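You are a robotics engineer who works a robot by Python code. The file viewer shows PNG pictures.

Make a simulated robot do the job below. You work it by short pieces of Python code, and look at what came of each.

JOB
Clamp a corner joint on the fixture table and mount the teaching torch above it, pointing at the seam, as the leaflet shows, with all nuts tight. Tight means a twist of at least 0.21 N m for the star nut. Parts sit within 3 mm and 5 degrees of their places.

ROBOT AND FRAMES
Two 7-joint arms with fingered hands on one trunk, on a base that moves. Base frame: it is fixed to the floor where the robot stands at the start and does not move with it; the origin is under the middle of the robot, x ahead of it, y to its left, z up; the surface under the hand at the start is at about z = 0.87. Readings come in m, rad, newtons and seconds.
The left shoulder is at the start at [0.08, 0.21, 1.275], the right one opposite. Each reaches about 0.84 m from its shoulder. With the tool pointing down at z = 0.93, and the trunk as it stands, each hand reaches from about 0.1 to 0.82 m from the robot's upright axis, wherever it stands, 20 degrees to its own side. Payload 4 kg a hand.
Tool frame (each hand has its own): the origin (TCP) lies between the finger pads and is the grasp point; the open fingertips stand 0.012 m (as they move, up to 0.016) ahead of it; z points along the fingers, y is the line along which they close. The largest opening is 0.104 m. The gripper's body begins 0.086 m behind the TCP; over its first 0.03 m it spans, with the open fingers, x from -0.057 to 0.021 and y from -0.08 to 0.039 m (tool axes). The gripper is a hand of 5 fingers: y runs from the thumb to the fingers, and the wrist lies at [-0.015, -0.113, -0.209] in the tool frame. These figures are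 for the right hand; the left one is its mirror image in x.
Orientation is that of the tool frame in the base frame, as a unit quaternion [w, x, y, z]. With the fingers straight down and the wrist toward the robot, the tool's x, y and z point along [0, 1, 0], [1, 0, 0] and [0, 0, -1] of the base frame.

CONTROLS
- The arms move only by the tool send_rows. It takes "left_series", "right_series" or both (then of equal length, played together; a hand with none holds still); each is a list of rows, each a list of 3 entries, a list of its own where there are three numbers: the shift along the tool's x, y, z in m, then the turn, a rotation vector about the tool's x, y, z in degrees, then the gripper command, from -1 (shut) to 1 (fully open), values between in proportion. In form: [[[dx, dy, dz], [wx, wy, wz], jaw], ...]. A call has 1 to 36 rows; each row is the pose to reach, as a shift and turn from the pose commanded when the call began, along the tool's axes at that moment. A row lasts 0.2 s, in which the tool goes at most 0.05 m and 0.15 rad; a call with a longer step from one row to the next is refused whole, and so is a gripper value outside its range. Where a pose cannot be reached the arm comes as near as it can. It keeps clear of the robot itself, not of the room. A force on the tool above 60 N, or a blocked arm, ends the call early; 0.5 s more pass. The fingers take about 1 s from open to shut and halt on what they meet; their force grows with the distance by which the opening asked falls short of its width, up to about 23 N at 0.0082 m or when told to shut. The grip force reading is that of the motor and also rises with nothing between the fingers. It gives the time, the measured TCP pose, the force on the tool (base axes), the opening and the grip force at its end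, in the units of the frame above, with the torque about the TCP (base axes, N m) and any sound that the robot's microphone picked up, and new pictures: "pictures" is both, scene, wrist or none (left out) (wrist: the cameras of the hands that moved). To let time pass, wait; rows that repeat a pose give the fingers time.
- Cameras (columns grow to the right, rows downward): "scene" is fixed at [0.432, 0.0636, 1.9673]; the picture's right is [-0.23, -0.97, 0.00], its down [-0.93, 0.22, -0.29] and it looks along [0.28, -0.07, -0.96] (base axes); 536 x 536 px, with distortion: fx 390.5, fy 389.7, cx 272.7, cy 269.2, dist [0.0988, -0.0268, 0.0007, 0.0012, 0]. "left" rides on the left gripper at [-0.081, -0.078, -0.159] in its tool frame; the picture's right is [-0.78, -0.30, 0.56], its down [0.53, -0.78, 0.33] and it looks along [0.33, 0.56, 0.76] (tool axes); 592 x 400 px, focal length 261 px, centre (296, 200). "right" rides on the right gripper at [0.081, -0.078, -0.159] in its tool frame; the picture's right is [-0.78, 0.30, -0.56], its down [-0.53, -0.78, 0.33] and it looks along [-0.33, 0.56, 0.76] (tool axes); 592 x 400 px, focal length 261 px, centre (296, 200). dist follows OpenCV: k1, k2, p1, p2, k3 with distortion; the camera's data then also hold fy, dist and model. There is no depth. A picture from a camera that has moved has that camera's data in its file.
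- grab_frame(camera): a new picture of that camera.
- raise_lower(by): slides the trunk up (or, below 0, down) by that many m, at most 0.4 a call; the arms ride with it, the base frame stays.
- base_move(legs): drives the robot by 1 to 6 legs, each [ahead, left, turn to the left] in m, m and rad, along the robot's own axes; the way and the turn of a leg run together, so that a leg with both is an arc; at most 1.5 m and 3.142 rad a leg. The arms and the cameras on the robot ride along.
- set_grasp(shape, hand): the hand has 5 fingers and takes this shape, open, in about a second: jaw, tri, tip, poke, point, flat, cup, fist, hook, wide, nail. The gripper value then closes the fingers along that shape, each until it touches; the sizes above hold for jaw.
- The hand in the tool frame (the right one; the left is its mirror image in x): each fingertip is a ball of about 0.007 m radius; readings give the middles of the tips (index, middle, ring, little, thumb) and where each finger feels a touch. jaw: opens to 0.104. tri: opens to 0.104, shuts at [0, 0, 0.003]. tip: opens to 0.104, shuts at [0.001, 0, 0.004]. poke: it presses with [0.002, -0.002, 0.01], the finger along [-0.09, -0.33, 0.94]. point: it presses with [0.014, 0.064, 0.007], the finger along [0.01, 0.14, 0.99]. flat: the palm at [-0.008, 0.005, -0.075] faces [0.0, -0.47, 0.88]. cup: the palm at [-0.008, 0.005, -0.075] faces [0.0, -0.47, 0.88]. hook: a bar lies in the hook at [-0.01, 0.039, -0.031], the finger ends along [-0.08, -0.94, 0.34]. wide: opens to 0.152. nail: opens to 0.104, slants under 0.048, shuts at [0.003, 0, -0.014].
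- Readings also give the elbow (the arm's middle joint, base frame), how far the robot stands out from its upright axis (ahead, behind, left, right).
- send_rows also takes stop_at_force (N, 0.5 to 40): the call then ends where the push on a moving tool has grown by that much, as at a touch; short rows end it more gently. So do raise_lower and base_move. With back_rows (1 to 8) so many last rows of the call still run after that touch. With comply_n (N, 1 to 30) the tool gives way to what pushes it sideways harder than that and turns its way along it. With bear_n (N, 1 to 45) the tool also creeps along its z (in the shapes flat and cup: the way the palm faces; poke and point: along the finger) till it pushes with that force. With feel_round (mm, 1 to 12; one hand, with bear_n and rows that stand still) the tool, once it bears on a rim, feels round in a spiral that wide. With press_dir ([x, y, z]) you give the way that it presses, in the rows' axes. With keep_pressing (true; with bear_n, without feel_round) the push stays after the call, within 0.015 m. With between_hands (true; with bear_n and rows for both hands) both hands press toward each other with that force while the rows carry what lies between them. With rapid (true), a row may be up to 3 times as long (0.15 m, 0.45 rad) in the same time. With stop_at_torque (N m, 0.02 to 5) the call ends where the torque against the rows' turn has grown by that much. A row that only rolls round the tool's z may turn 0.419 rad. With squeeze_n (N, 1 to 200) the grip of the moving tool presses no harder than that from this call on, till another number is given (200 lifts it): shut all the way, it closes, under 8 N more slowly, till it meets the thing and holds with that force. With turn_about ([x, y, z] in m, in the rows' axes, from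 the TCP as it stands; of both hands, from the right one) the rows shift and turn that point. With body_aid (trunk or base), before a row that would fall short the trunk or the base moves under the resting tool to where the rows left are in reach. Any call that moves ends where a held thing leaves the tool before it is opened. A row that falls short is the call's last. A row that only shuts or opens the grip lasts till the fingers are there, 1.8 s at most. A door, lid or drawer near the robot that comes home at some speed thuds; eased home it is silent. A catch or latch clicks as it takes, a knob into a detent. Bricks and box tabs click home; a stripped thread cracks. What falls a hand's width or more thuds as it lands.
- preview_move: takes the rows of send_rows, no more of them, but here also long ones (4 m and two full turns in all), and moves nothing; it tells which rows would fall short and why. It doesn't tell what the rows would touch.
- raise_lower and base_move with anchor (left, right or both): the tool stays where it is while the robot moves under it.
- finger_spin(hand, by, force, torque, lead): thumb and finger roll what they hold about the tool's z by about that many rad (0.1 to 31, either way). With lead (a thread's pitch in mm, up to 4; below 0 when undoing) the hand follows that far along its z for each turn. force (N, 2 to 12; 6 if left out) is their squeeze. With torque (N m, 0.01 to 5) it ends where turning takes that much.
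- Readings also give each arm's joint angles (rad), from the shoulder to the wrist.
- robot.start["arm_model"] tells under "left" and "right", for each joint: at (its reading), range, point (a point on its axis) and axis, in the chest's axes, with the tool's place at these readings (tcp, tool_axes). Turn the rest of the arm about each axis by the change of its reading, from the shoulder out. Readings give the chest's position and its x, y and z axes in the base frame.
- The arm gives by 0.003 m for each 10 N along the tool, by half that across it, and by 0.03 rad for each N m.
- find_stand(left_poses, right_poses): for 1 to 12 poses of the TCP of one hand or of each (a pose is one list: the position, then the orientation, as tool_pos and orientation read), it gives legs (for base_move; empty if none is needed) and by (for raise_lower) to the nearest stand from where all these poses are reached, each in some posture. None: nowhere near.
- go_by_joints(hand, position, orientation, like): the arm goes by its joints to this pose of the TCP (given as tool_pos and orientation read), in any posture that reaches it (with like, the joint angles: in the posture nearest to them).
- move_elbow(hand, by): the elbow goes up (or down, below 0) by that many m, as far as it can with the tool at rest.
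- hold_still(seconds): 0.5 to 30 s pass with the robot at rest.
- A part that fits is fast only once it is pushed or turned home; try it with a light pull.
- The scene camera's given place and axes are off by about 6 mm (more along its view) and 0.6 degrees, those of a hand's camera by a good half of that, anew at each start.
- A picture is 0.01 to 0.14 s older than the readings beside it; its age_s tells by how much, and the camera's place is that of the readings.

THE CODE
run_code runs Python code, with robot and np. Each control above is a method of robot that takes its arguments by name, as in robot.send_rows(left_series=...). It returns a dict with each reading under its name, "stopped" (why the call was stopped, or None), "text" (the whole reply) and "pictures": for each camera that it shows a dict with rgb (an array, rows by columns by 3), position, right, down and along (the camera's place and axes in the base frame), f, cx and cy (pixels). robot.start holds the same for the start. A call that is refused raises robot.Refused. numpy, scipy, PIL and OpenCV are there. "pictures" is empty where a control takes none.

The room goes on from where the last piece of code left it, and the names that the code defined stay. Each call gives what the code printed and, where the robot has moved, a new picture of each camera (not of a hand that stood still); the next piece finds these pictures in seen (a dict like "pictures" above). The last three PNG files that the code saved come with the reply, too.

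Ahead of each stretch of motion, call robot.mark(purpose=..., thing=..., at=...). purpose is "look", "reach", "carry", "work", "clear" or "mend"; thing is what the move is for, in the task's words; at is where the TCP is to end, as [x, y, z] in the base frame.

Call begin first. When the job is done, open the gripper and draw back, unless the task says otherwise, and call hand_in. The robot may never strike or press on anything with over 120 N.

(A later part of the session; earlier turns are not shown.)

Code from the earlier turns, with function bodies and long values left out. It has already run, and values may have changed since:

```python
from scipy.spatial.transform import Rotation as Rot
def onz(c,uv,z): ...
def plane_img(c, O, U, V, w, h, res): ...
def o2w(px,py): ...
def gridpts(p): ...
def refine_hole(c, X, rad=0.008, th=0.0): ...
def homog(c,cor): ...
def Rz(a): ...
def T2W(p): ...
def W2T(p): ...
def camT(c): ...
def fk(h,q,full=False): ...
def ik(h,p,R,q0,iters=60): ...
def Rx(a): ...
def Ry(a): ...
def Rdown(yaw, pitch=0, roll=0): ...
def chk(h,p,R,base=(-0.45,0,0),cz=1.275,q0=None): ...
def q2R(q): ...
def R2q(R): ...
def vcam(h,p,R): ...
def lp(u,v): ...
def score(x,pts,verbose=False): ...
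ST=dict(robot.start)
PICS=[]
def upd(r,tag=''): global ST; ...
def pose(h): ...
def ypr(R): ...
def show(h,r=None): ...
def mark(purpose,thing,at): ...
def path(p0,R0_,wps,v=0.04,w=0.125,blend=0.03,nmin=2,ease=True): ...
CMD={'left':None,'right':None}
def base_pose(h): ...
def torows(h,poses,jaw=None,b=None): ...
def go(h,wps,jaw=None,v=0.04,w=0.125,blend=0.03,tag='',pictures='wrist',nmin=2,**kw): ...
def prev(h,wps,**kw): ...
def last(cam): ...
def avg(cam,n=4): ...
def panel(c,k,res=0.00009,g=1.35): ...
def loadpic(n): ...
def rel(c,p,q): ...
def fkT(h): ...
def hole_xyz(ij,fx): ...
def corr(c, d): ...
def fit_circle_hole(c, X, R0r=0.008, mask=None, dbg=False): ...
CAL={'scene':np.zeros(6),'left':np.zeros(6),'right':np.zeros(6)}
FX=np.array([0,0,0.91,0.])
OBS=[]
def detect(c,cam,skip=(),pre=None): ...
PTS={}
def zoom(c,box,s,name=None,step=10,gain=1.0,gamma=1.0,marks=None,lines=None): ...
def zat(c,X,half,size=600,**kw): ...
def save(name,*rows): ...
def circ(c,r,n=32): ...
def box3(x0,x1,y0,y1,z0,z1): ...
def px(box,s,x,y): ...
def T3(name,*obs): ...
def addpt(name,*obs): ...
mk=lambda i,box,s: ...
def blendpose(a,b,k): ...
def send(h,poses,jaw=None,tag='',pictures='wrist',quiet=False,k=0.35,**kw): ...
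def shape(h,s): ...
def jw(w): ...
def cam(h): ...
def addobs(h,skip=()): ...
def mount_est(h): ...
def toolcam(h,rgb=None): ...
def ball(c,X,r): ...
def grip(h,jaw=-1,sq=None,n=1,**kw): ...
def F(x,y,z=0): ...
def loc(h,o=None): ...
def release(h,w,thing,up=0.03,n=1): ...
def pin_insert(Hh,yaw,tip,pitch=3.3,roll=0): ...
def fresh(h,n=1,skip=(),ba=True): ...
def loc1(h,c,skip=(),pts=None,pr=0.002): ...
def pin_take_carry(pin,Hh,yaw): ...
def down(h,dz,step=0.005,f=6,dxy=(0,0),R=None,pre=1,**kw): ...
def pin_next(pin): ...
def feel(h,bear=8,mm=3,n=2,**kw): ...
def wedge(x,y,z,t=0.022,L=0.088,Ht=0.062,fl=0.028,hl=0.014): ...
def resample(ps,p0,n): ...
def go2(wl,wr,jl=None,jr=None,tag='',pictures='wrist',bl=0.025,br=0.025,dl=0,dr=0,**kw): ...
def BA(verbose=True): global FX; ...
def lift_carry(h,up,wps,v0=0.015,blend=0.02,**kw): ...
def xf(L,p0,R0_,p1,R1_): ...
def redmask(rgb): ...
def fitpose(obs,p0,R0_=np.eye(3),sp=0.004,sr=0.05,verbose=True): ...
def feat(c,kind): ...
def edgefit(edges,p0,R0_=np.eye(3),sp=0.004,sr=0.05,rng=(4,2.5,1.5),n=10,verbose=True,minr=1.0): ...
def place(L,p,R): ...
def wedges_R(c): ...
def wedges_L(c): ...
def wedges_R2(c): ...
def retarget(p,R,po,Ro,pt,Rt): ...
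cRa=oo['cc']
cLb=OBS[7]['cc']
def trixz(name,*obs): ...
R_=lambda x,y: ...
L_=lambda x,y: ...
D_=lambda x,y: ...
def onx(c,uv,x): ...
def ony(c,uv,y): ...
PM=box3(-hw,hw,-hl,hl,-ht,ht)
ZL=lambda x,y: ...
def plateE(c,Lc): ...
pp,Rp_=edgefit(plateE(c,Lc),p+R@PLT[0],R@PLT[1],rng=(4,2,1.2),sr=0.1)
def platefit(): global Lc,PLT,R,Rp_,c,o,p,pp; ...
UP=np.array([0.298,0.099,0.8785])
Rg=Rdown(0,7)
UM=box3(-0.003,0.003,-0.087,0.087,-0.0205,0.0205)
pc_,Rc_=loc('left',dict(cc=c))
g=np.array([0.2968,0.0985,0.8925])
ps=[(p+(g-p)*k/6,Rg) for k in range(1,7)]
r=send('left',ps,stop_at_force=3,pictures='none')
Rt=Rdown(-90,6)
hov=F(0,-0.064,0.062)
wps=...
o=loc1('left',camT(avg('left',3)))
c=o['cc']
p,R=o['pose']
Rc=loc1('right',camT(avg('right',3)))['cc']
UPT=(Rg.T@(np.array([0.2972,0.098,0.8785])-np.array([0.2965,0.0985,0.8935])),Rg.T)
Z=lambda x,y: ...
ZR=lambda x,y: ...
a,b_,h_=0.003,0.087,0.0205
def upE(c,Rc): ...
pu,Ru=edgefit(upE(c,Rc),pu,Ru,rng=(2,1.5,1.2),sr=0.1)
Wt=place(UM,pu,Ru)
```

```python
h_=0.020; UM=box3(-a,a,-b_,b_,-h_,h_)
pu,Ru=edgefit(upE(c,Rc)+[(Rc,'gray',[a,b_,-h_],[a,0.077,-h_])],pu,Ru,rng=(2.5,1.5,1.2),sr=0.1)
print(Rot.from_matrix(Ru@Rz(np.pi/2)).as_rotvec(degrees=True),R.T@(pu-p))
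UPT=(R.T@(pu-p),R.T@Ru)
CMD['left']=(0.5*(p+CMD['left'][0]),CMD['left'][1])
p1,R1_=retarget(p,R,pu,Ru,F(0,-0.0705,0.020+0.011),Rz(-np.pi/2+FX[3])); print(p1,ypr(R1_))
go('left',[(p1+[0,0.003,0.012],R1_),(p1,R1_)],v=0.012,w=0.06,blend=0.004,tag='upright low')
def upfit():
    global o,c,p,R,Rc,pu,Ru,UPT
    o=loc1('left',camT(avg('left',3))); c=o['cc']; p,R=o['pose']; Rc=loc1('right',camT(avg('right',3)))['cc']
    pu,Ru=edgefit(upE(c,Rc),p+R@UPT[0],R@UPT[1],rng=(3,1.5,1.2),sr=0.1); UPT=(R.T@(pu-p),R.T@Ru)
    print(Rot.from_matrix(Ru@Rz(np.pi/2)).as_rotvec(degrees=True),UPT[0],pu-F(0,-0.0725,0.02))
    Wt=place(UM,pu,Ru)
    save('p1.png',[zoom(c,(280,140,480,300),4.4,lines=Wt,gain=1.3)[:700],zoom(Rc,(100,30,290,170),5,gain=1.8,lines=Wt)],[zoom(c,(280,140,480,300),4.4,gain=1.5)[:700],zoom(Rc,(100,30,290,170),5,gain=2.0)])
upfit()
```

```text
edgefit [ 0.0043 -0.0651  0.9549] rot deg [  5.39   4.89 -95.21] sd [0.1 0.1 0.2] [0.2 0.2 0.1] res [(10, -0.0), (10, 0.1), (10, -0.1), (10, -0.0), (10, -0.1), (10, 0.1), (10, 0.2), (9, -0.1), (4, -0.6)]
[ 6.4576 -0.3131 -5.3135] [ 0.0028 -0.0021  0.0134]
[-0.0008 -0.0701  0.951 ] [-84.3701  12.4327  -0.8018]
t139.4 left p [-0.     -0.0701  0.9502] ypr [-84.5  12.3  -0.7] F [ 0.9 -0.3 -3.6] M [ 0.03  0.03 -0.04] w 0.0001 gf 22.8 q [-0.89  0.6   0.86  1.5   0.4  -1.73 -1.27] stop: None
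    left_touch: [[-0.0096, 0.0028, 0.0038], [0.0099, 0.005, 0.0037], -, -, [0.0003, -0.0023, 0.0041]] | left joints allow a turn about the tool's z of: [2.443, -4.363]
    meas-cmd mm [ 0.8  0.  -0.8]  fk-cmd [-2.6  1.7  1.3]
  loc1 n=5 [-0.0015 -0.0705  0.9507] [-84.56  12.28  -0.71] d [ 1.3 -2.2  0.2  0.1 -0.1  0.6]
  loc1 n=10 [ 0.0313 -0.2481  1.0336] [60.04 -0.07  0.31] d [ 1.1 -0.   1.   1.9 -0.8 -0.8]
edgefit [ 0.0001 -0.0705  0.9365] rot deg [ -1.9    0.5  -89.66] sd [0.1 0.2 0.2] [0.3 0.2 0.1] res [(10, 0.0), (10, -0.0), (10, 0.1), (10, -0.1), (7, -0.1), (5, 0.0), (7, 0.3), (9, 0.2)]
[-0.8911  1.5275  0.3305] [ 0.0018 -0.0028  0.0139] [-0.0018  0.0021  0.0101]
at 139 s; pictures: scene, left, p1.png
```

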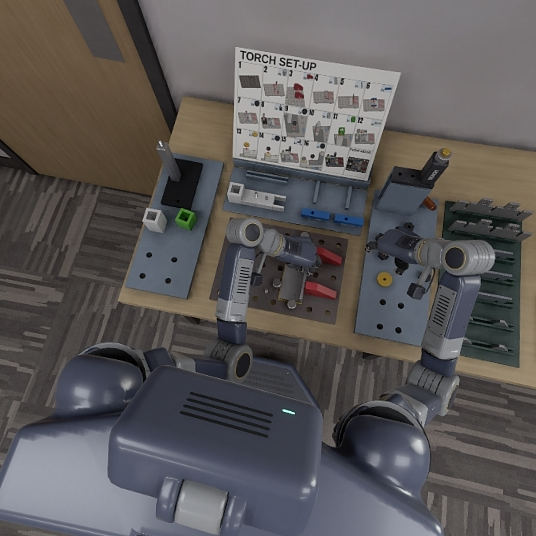

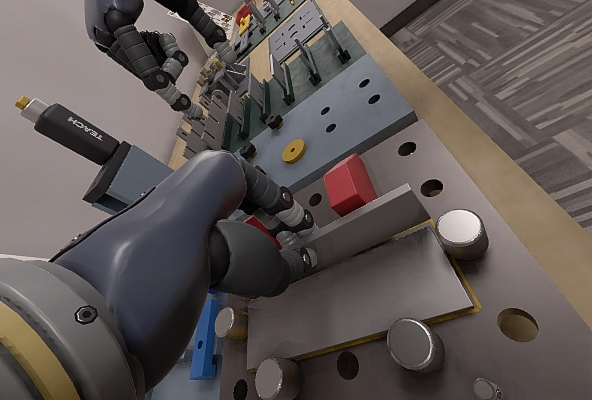

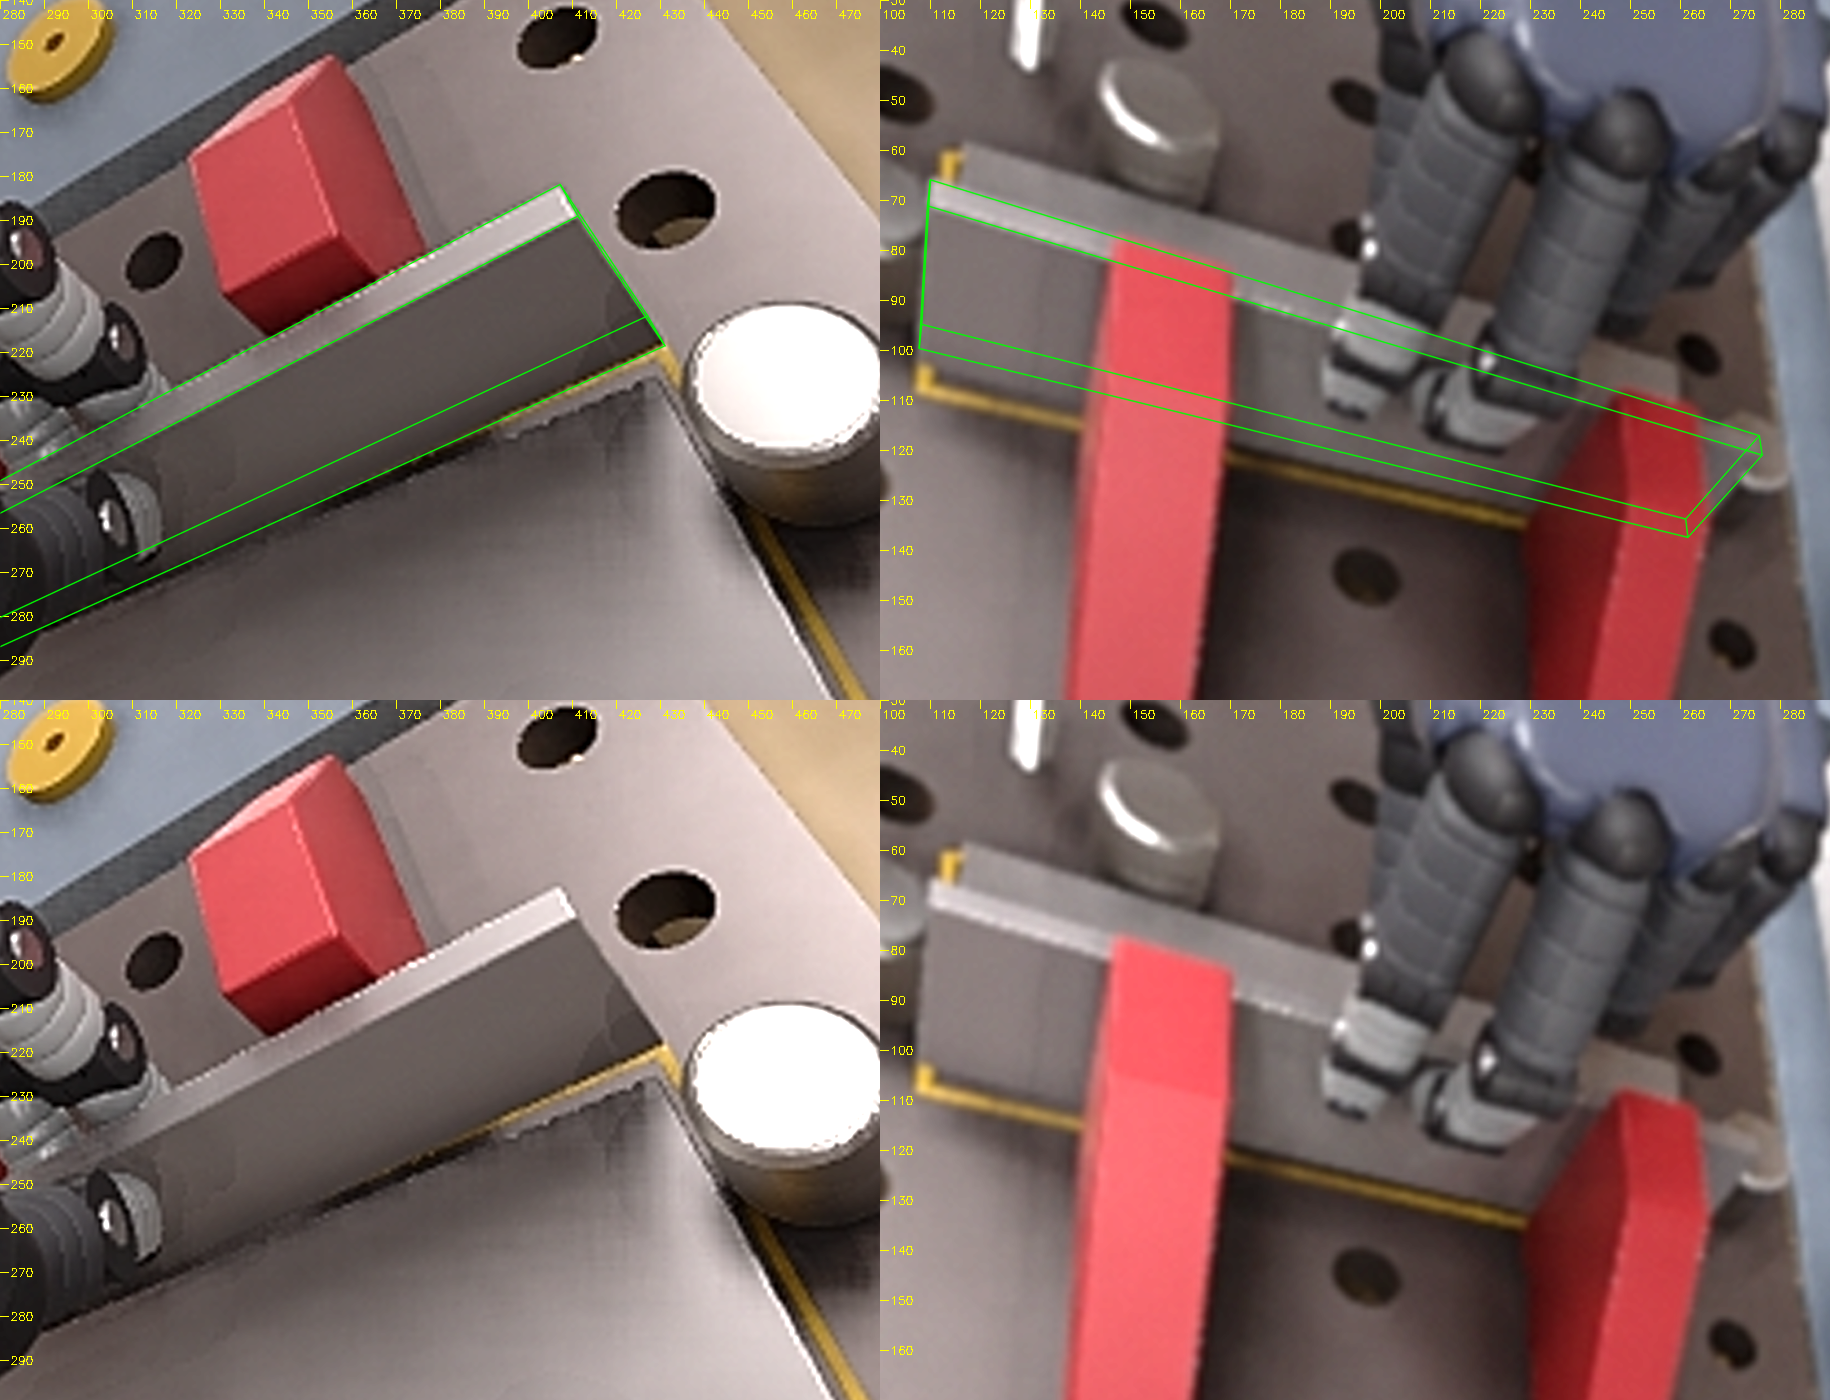

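```python
Z=lambda x,y:px((280,140),4.4,x,y); ZR=lambda x,y:px((100,30),5,x-880,y)
for H_ in (0.040,0.043,0.046,0.05):
    hh=H_/2
    pu2,Ru2=fitpose([(c,[-a,-b_,hh],Z(577,216)),(c,[a,-b_,hh],Z(560,187)),(c,[-a,-b_,-hh],Z(665,346)),(Rc,[-a,-b_,hh],ZR(931,181)),(Rc,[a,-b_,hh],ZR(929,206)),(Rc,[a,b_,hh],ZR(1760,455)),(Rc,[a,-b_,-hh],ZR(920,368))],pu,Ru,sr=0.2)
    print(H_,Rot.from_matrix(Ru2@Rz(np.pi/2)).as_rotvec(degrees=True),pu2+Ru2@[0,0,-hh])
FP=place(PM,pp,Rp_)
save('p1.png',[zoom(Rc,(100,55,190,125),9,gain=2.2,lines=FP[:2]),zoom(Rc,(100,55,190,125),9,gain=2.2)],[zoom(c,(370,175,460,245),9,gain=1.6,lines=FP[:2]),zoom(c,(370,175,460,245),9,gain=1.6)])
```

```text
fit [ 0.0002 -0.071   0.9355] rot deg [ -3.17  -0.88 -89.37] res [ 0.4  0.8  0.1  0.1 -0.8 -0.9 -0.1  0.8 -0.2  0.9  0.1 -0.1 -0.1 -2.2]
0.04 [-2.5869  1.4586  0.6065] [-0.0003 -0.0719  0.9155]
fit [ 0.0002 -0.0713  0.9345] rot deg [ -3.94  -1.46 -89.47] res [ 0.1  0.5 -0.2 -0.3 -0.1 -0.1 -0.   0.2 -0.2  0.2  0.2 -0.1 -0.4 -0.4]
0.043 [-3.4374  1.5822  0.495 ] [-0.0004 -0.0726  0.913 ]
fit [ 0.0002 -0.0717  0.9335] rot deg [ -4.62  -1.97 -89.57] res [-0.1  0.3 -0.5 -0.6  0.6  0.7  0.1 -0.4 -0.1 -0.5  0.4 -0.1 -0.6  1.5]
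0.046 [-4.2007  1.6882  0.3788] [-0.0005 -0.0734  0.9105]
fit [ 0.0001 -0.0723  0.9321] rot deg [ -5.42  -2.58 -89.71] res [-0.5  0.  -0.9 -1.   1.5  1.8  0.2 -1.2  0.  -1.4  0.6 -0.1 -0.9  3.9]
0.05 [-5.0965  1.8046  0.2177] [-0.0007 -0.0745  0.9072]
at 139 s; pictures: p1.png
```

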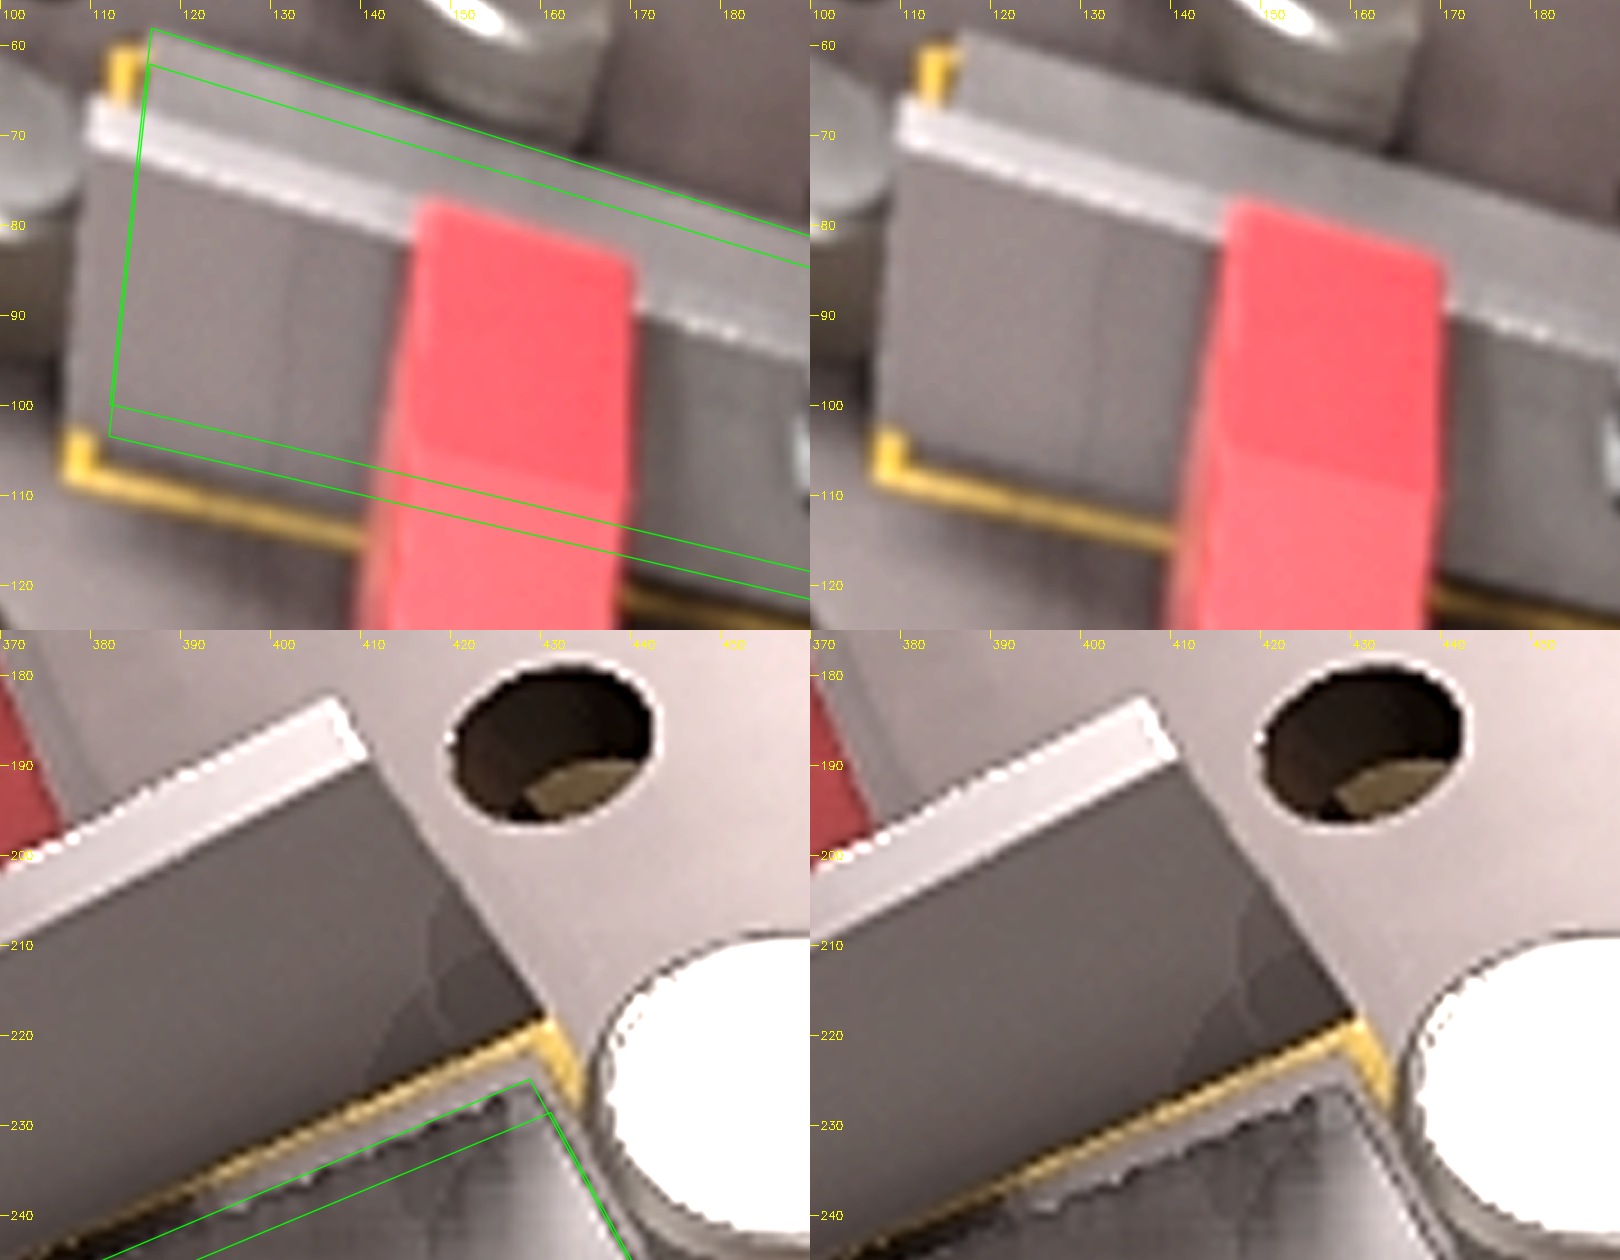

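```python
h_=0.022; UM=box3(-a,a,-b_,b_,-h_,h_)
pu,Ru=fitpose([(c,[-a,-b_,h_],Z(577,216)),(c,[a,-b_,h_],Z(560,187)),(c,[-a,-b_,-h_],Z(665,346)),(Rc,[-a,-b_,h_],ZR(931,181)),(Rc,[a,-b_,h_],ZR(929,206)),(Rc,[a,b_,h_],ZR(1760,455)),(Rc,[a,-b_,-h_],ZR(920,368))],pu,Ru,sr=0.2)
def upE(c,Rc): return [(c,'gray',[-a,-b_,h_],[-a,-0.035,h_]),(c,'gray',[a,-b_,h_],[a,-0.02,h_]),(c,'gray',[-a,-b_,-h_],[-a,-b_,h_]),(Rc,'gray',[a,-b_,h_],[a,-0.065,h_]),(Rc,'gray',[a,-0.037,h_],[a,-0.02,h_]),(Rc,'gray',[a,-b_,h_*0.8],[a,-b_,-h_*0.5]),(Rc,'gray',[a,-0.08,-h_],[a,-0.06,-h_]),(Rc,'gray',[a,-0.028,-h_],[a,0.03,-h_])]
pu,Ru=edgefit(upE(c,Rc),pu,Ru,rng=(1.5,1.2),sr=0.02,sp=0.001); print(Rot.from_matrix(Ru@Rz(np.pi/2)).as_rotvec(degrees=True),pu+Ru@[0,0,-h_])
UPT=(R.T@(pu-p),R.T@Ru)
CMD['left']=(0.6*p+0.4*CMD['left'][0],CMD['left'][1])
p1,R1_=retarget(p,R,pu,Ru,F(0.0003,-0.0724,h_+0.0045),Rz(-np.pi/2+FX[3])); print(p1-p,ypr(R1_))
pm,Rm=blendpose(CMD['left'],(p1,R1_),0.5)
send('left',[(pm,Rm),(p1,R1_)]+[(p1-[0,0,0.002*k],R1_) for k in range(1,5)],stop_at_force=4,tag='upright down')
upfit()
```

```text
fit [ 0.0002 -0.0715  0.9342] rot deg [ -4.17  -1.63 -89.5 ] res [ 0.   0.4 -0.3 -0.4  0.1  0.2  0.  -0.  -0.1 -0.1  0.3 -0.1 -0.4  0.2]
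edgefit [-0.0001 -0.0714  0.9341] rot deg [ -3.09  -0.27 -89.82] sd [0.1 0.2 0.2] [0.3 0.2 0.2] res [(10, -0.1), (10, 0.0), (10, 0.2), (10, 0.1), (10, -0.1), (9, -0.2), (10, -0.0), (9, 0.1)]
[-2.1392  1.7949  0.1595] [-0.0008 -0.0722  0.9121]
[ 0.0017 -0.0018 -0.0012] [-85.18    10.313    1.3067]
t141.3 left p [ 0.0015 -0.0721  0.9446] ypr [-85.1  10.3   1.2] F [ 0.3 -0.1 -3.2] M [ 0.05  0.03 -0.03] w 0.0001 gf 23.1 q [-0.91  0.59  0.83  1.51  0.38 -1.7  -1.28] stop: stopped in row 6 (left hand): the force on the tool changed by as much as was asked; the commanded pose now lies on the row's line, as far along as the tool got
    left_touch: [[-0.009, 0.0025, 0.0033], [0.011, 0.0053, 0.0036], -, -, [0.0008, -0.0025, 0.0045]] | left joints allow a turn about the tool's z of: [2.443, -4.189] | stopped in row 6 (left hand): the force on the tool changed by as much as was asked; the commanded pose now lies on the row's line, as far along as the tool got
    meas-cmd mm [1.3 0.1 3.1]  fk-cmd [-2.4  1.6  4.9]
  loc1 n=5 [-0.0001 -0.0724  0.9444] [-85.02  10.35   1.29] d [ 0.6 -1.4 -1.  -0.2 -0.9 -0.2]
  loc1 n=10 [ 0.0312 -0.2479  1.0337] [60.04 -0.08  0.31] d [ 1.2 -0.1  1.   1.9 -0.7 -0.7]
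edgefit [ 0.0019 -0.073   0.9278] rot deg [ -0.27  -0.21 -90.  ] sd [0.1 0.2 0.3] [0.3 0.2 0.2] res [(10, -0.2), (10, 0.1), (10, 0.1), (10, 0.1), (10, -0.1), (7, -0.3), (10, -0.1), (10, 0.1)]
[-0.3007  0.0376 -0.0043] [ 0.0016 -0.0022  0.0165] [ 0.0001 -0.0003  0.0014]
at 141 s; pictures: scene, left, p1.png
```

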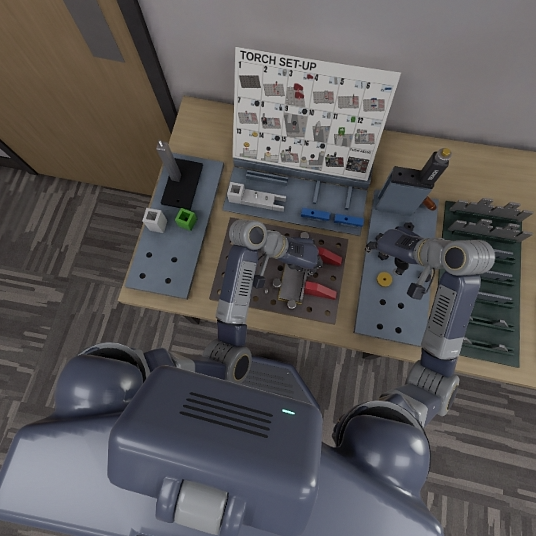

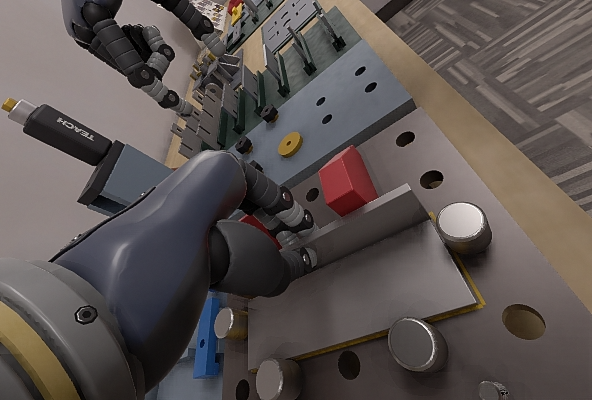

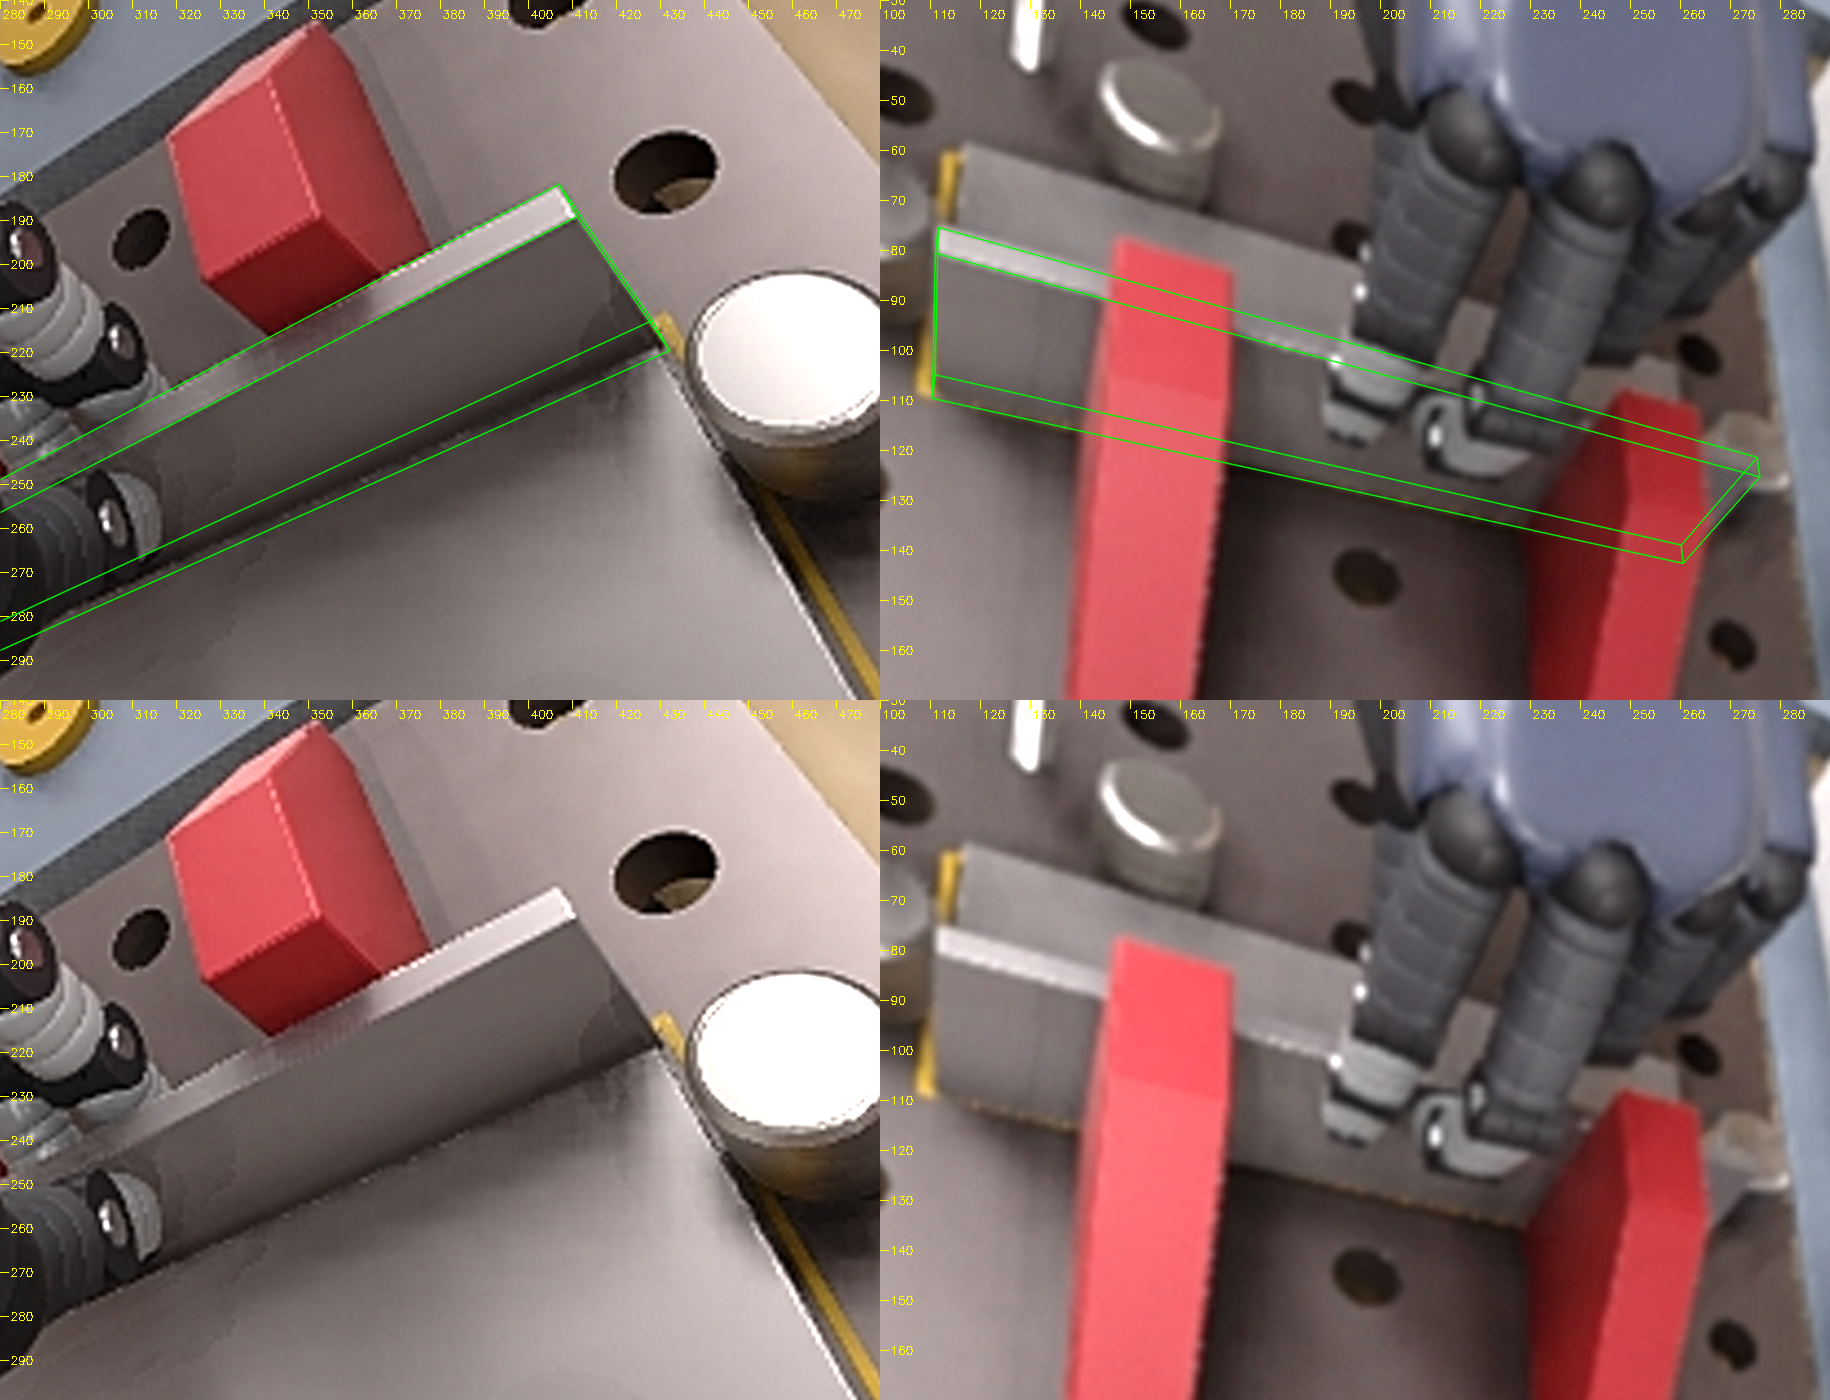

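```python
CMD['left']=(p,R); mark('clear','upright plate',p+[0,0,0.06])
send('left',[(p,R)]*2,jaw=[jw(0.007),jw(0.022)],tag='upright free')
UPT=(R.T@(pu-p),R.T@Ru); upfit()
```

```text
t143.1 left p [ 0.0002 -0.0724  0.9434] ypr [-85.   10.4   1.3] F [0.1 0.4 0.9] M [0.   0.   0.03] w 0.0223 gf 0.1 q [-0.91  0.59  0.84  1.51  0.38 -1.69 -1.28] stop: None
    left_mean force: [0.18, -0.11, -0.42] | right_mean force: [0.02, -0.08, -0.12] | left joints allow a turn about the tool's z of: [2.443, -4.189]
    meas-cmd mm [ 0.3 -0.  -1. ]  fk-cmd [-1.4  1.9  1.5]
  loc1 n=5 [-0.0002 -0.0726  0.9438] [-84.97  10.29   1.21] d [ 0.5 -1.7  0.8 -0.9 -0.1 -0.3]
  loc1 n=9 [ 0.0311 -0.2479  1.0337] [60.05 -0.07  0.3 ] d [ 1.2 -0.1  1.1  1.7 -0.6 -0.7]
edgefit [ 0.0021 -0.0735  0.9278] rot deg [  0.48   0.74 -90.16] sd [0.1 0.2 0.3] [0.3 0.2 0.2] res [(9, -0.2), (10, 0.2), (10, 0.1), (10, 0.0), (10, 0.0), (6, -0.4), (10, -0.1), (10, 0.0)]
[ 0.7815  0.1655 -0.158 ] [ 0.0018 -0.0018  0.0159] [ 0.0002 -0.0008  0.0014]
at 143 s; pictures: scene, left, p1.png
```

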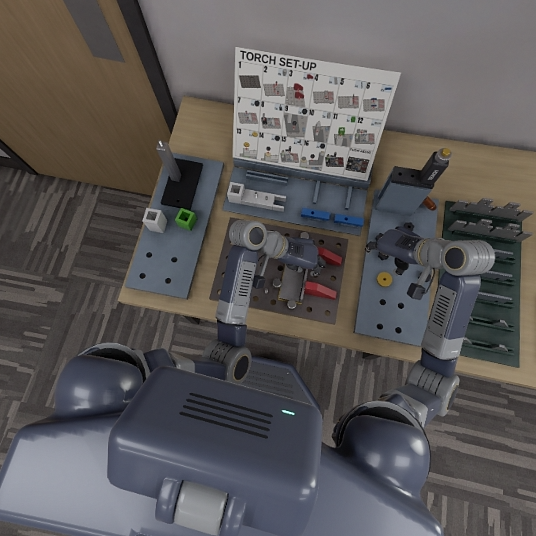

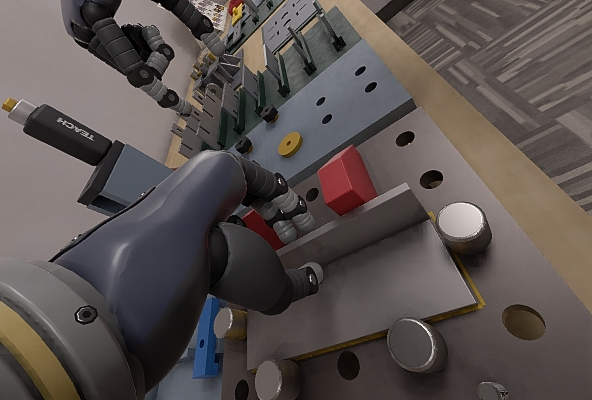

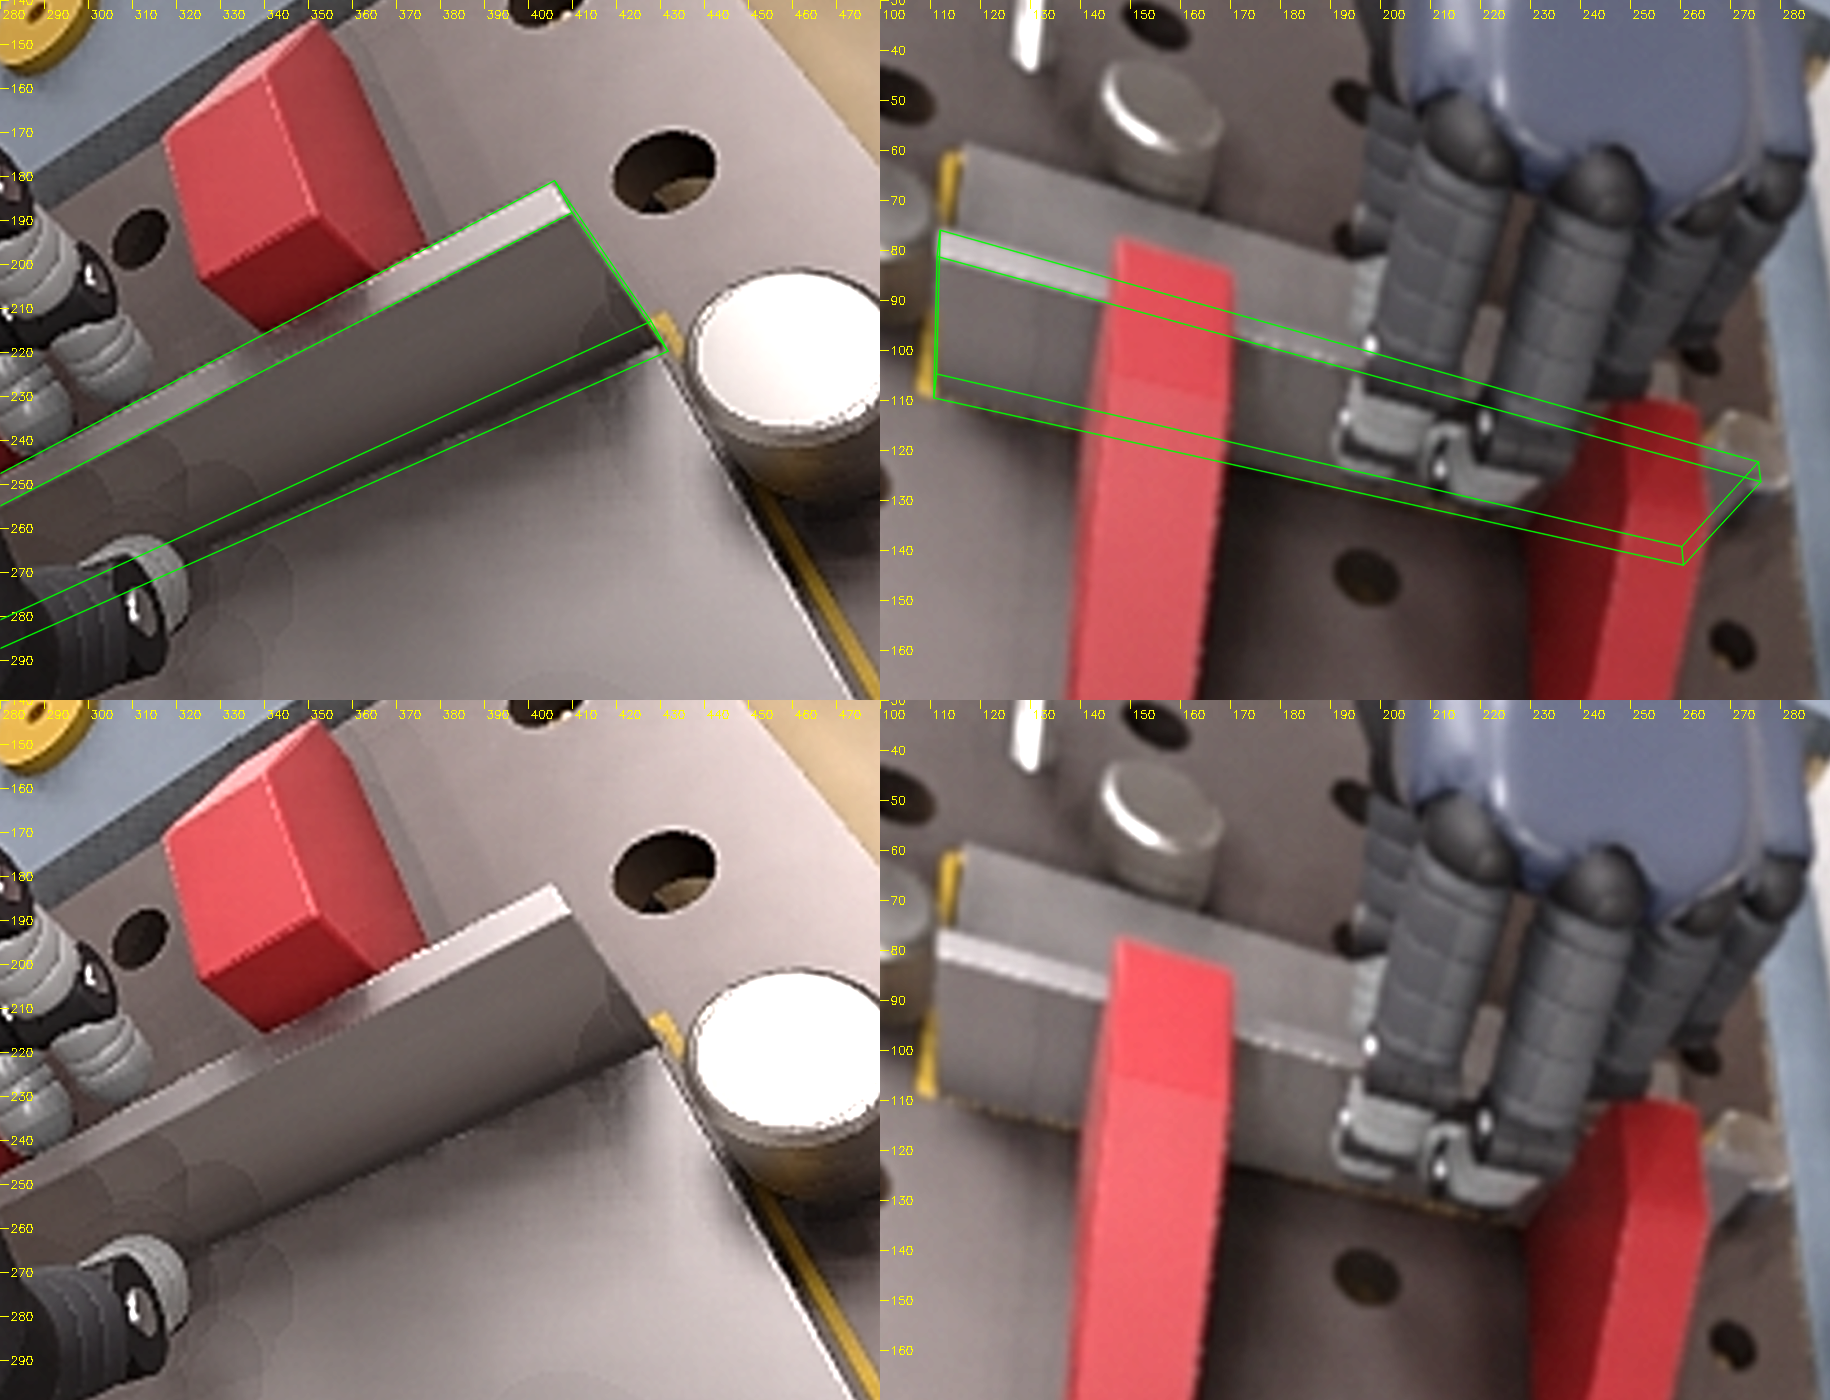

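```python
cU=c; CMD['left']=(p,CMD['left'][1])
cph=corr(camT([c_ for c_ in PICS if c_['tag']=='plate hover'][0]),CAL['right'])
oph=loc1('right',camT([c_ for c_ in PICS if c_['tag']=='plate hover'][0]),pts=[(PTS['plFL'],px((140,120),3.5,175,153)),(PTS['plNL'],px((140,120),3.5,17,366)),(PTS['cl1'],px((140,120),3.5,56,730)),(PTS['cl2'],np.array([296.5,381.7]))]); cph=oph['cc']
for uv in ((250,127),(101,335),(835,591),(911,397),(480,299),(478,388),(433,350),(525,336),(1015,440),(960,628),(1461,622)):
    print(uv,onz(cph,px((60,260),5,*uv),0.879)-PTS['cl1'])
def clampM(p=np.zeros(3)): # origin: hole centre on the top face
    return place(box3(-0.011,0.011,-0.052,0.034,-0.012,0)+box3(-0.011,0.011,0.022,0.034,-0.02,-0.012),p,np.eye(3))
def studM(x,y,H=0.03,r=0.004): return [circ(F(x,y,0),r),circ(F(x,y,H),r)]
SM=studM(0.075,0.025)+studM(-0.075,0.025)+studM(-0.075,0.125)
cLp=OBS[-1]['cc']
save('p1.png',[zat(cLb,PTS['cl2'],0.06,600,lines=clampM(PTS['cl2'])+clampM(PTS['cl1']),gain=1.4),zat(cLp,PTS['cl1'],0.06,600,lines=clampM(PTS['cl2'])+clampM(PTS['cl1']),gain=1.4),zat(cRa,PTS['cl1'],0.06,600,lines=clampM(PTS['cl1']),gain=1.8)],
 [zat(cLp,F(0.075,0.025,0.015),0.025,450,lines=SM,gain=1.4),zat(cLp,F(-0.075,0.025,0.015),0.025,450,lines=SM,gain=1.4),zat(cRa,F(0.075,0.025,0.015),0.025,450,lines=SM,gain=1.8),zat(OBS[6]['cc'],F(-0.075,0.125,0.015),0.025,450,lines=SM,gain=1.4)])
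```

```text
loc1 n=0 [ 0.2749 -0.1111  0.9054] [-0.43  1.74 -0.18] d [ 0.9  0.6  1.2  0.2 -0.2  0.1]
(250, 127) [ 0.0112  0.0325 -0.0002]
(101, 335) [-0.0103  0.0326 -0.0002]
(835, 591) [-0.0107 -0.0512 -0.0002]
(911, 397) [ 0.0112 -0.0519 -0.0002]
(480, 299) [ 0.0041  0.0023 -0.0002]
(478, 388) [-0.0038 -0.0022 -0.0002]
(433, 350) [-0.002   0.004  -0.0002]
(525, 336) [ 0.0023 -0.0041 -0.0002]
(1015, 440) [ 0.0112 -0.0685 -0.0002]
(960, 628) [-0.0101 -0.069  -0.0002]
(1461, 622) [ 0.0113 -0.1539 -0.0002]
box 288 80 scale 5.882
box 291 46 scale 8.108
box 207 94 scale 6.122
box 346 96 scale 10.227
box 506 96 scale 7.031
box 89 114 scale 6.429
box 517 49 scale 5.488
at 143 s; pictures: p1.png
```

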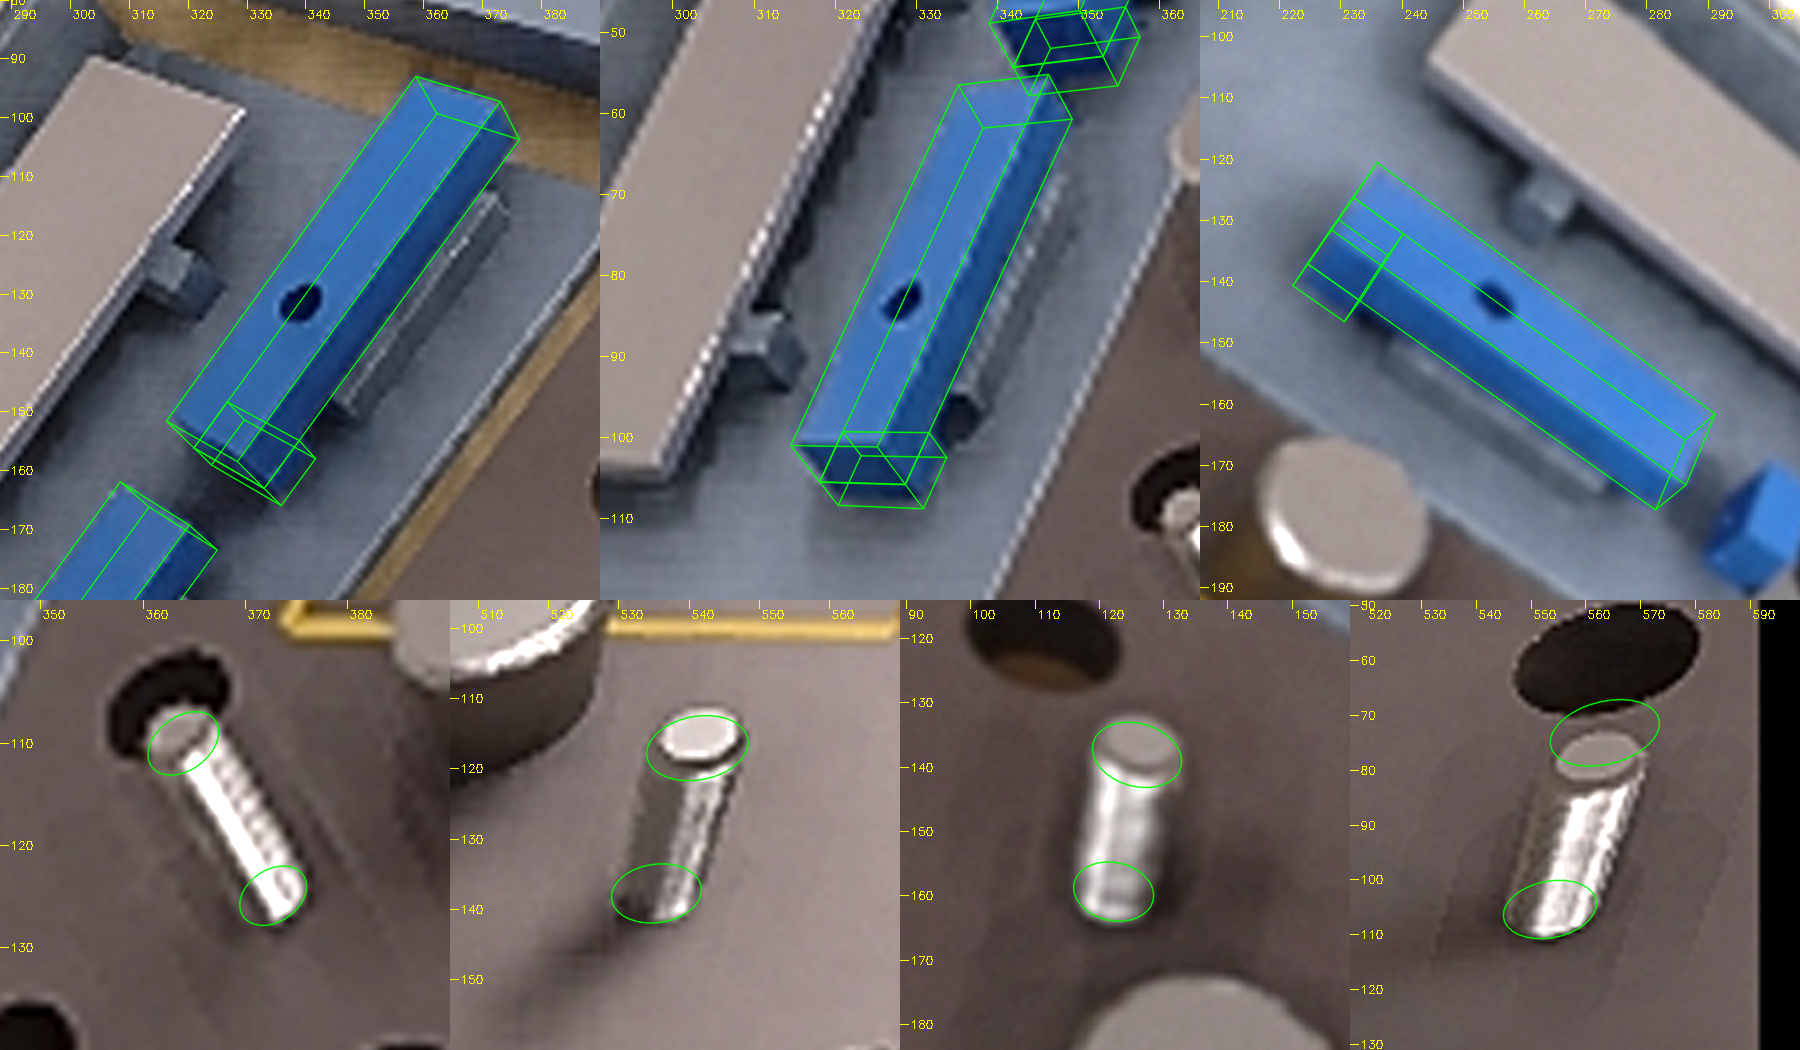

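```python
def clampM(p=np.zeros(3),R=np.eye(3)): return place(box3(-0.011,0.011,-0.0517,0.0326,-0.012,0)+box3(-0.011,0.011,0.021,0.0326,-0.018,-0.012)+[circ([0,0,0],0.0046)],p,R)
p,R=base_pose('left'); Rg=Rdown(0,3); g=PTS['cl1']+[0,0.008,-0.0015]
mark('reach','blue clamp',g)
wps=[(p+[0,0,0.035],R),(p+[0.015,0.01,0.065],Rdown(-75,8)),(g+[-0.04,0,0.11],Rdown(-12,3)),(g+[-0.003,0,0.06],Rg),(g+[0,0,0.028],Rg)]
n=len(path(p,R,wps,blend=0.015))
go('left',wps,blend=0.015,jaw=[jw(0.022)]*4+[jw(0.038)]*(n-4),tag='clamp1 hover')
c=corr(camT(avg('left',2)),CAL['left'])
save('p1.png',zoom(c,(270,170,450,310),7,lines=clampM(PTS['cl1'])[1::6]+clampM(PTS['cl2'])[1::6]+[clampM(PTS['cl1'])[-1],clampM(PTS['cl2'])[-1]],gain=1.3))
for cz in (1.275,): print(chk('left',PTS['cl2']+[0,0.008,0],Rg,base=(-0.447,-0.004,0)))
```

```text
t146.8 left p [ 0.2028 -0.0534  0.9063] ypr [-0.4  3.1  0.2] F [-0.8 -1.4  0.1] M [-0.   -0.01 -0.02] w 0.0369 gf 0.1 q [-0.79  0.92  0.74  0.85 -0.78 -0.94  0.33] stop: None
    left joints allow a turn about the tool's z of: [1.396, -0.698]
    meas-cmd mm [ 1.2 -0.9  0.6]  fk-cmd [-1.5  0.8  3.9]
(array([-0.671 ,  1.2034,  0.3282,  0.0739, -0.9041, -0.7755,  0.9653]), np.float64(0.0004565482141161722), np.float64(0.0008747257622398096), array([-0.1603,  0.0322,  1.1505]))
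at 147 s; pictures: scene, left, p1.png
```

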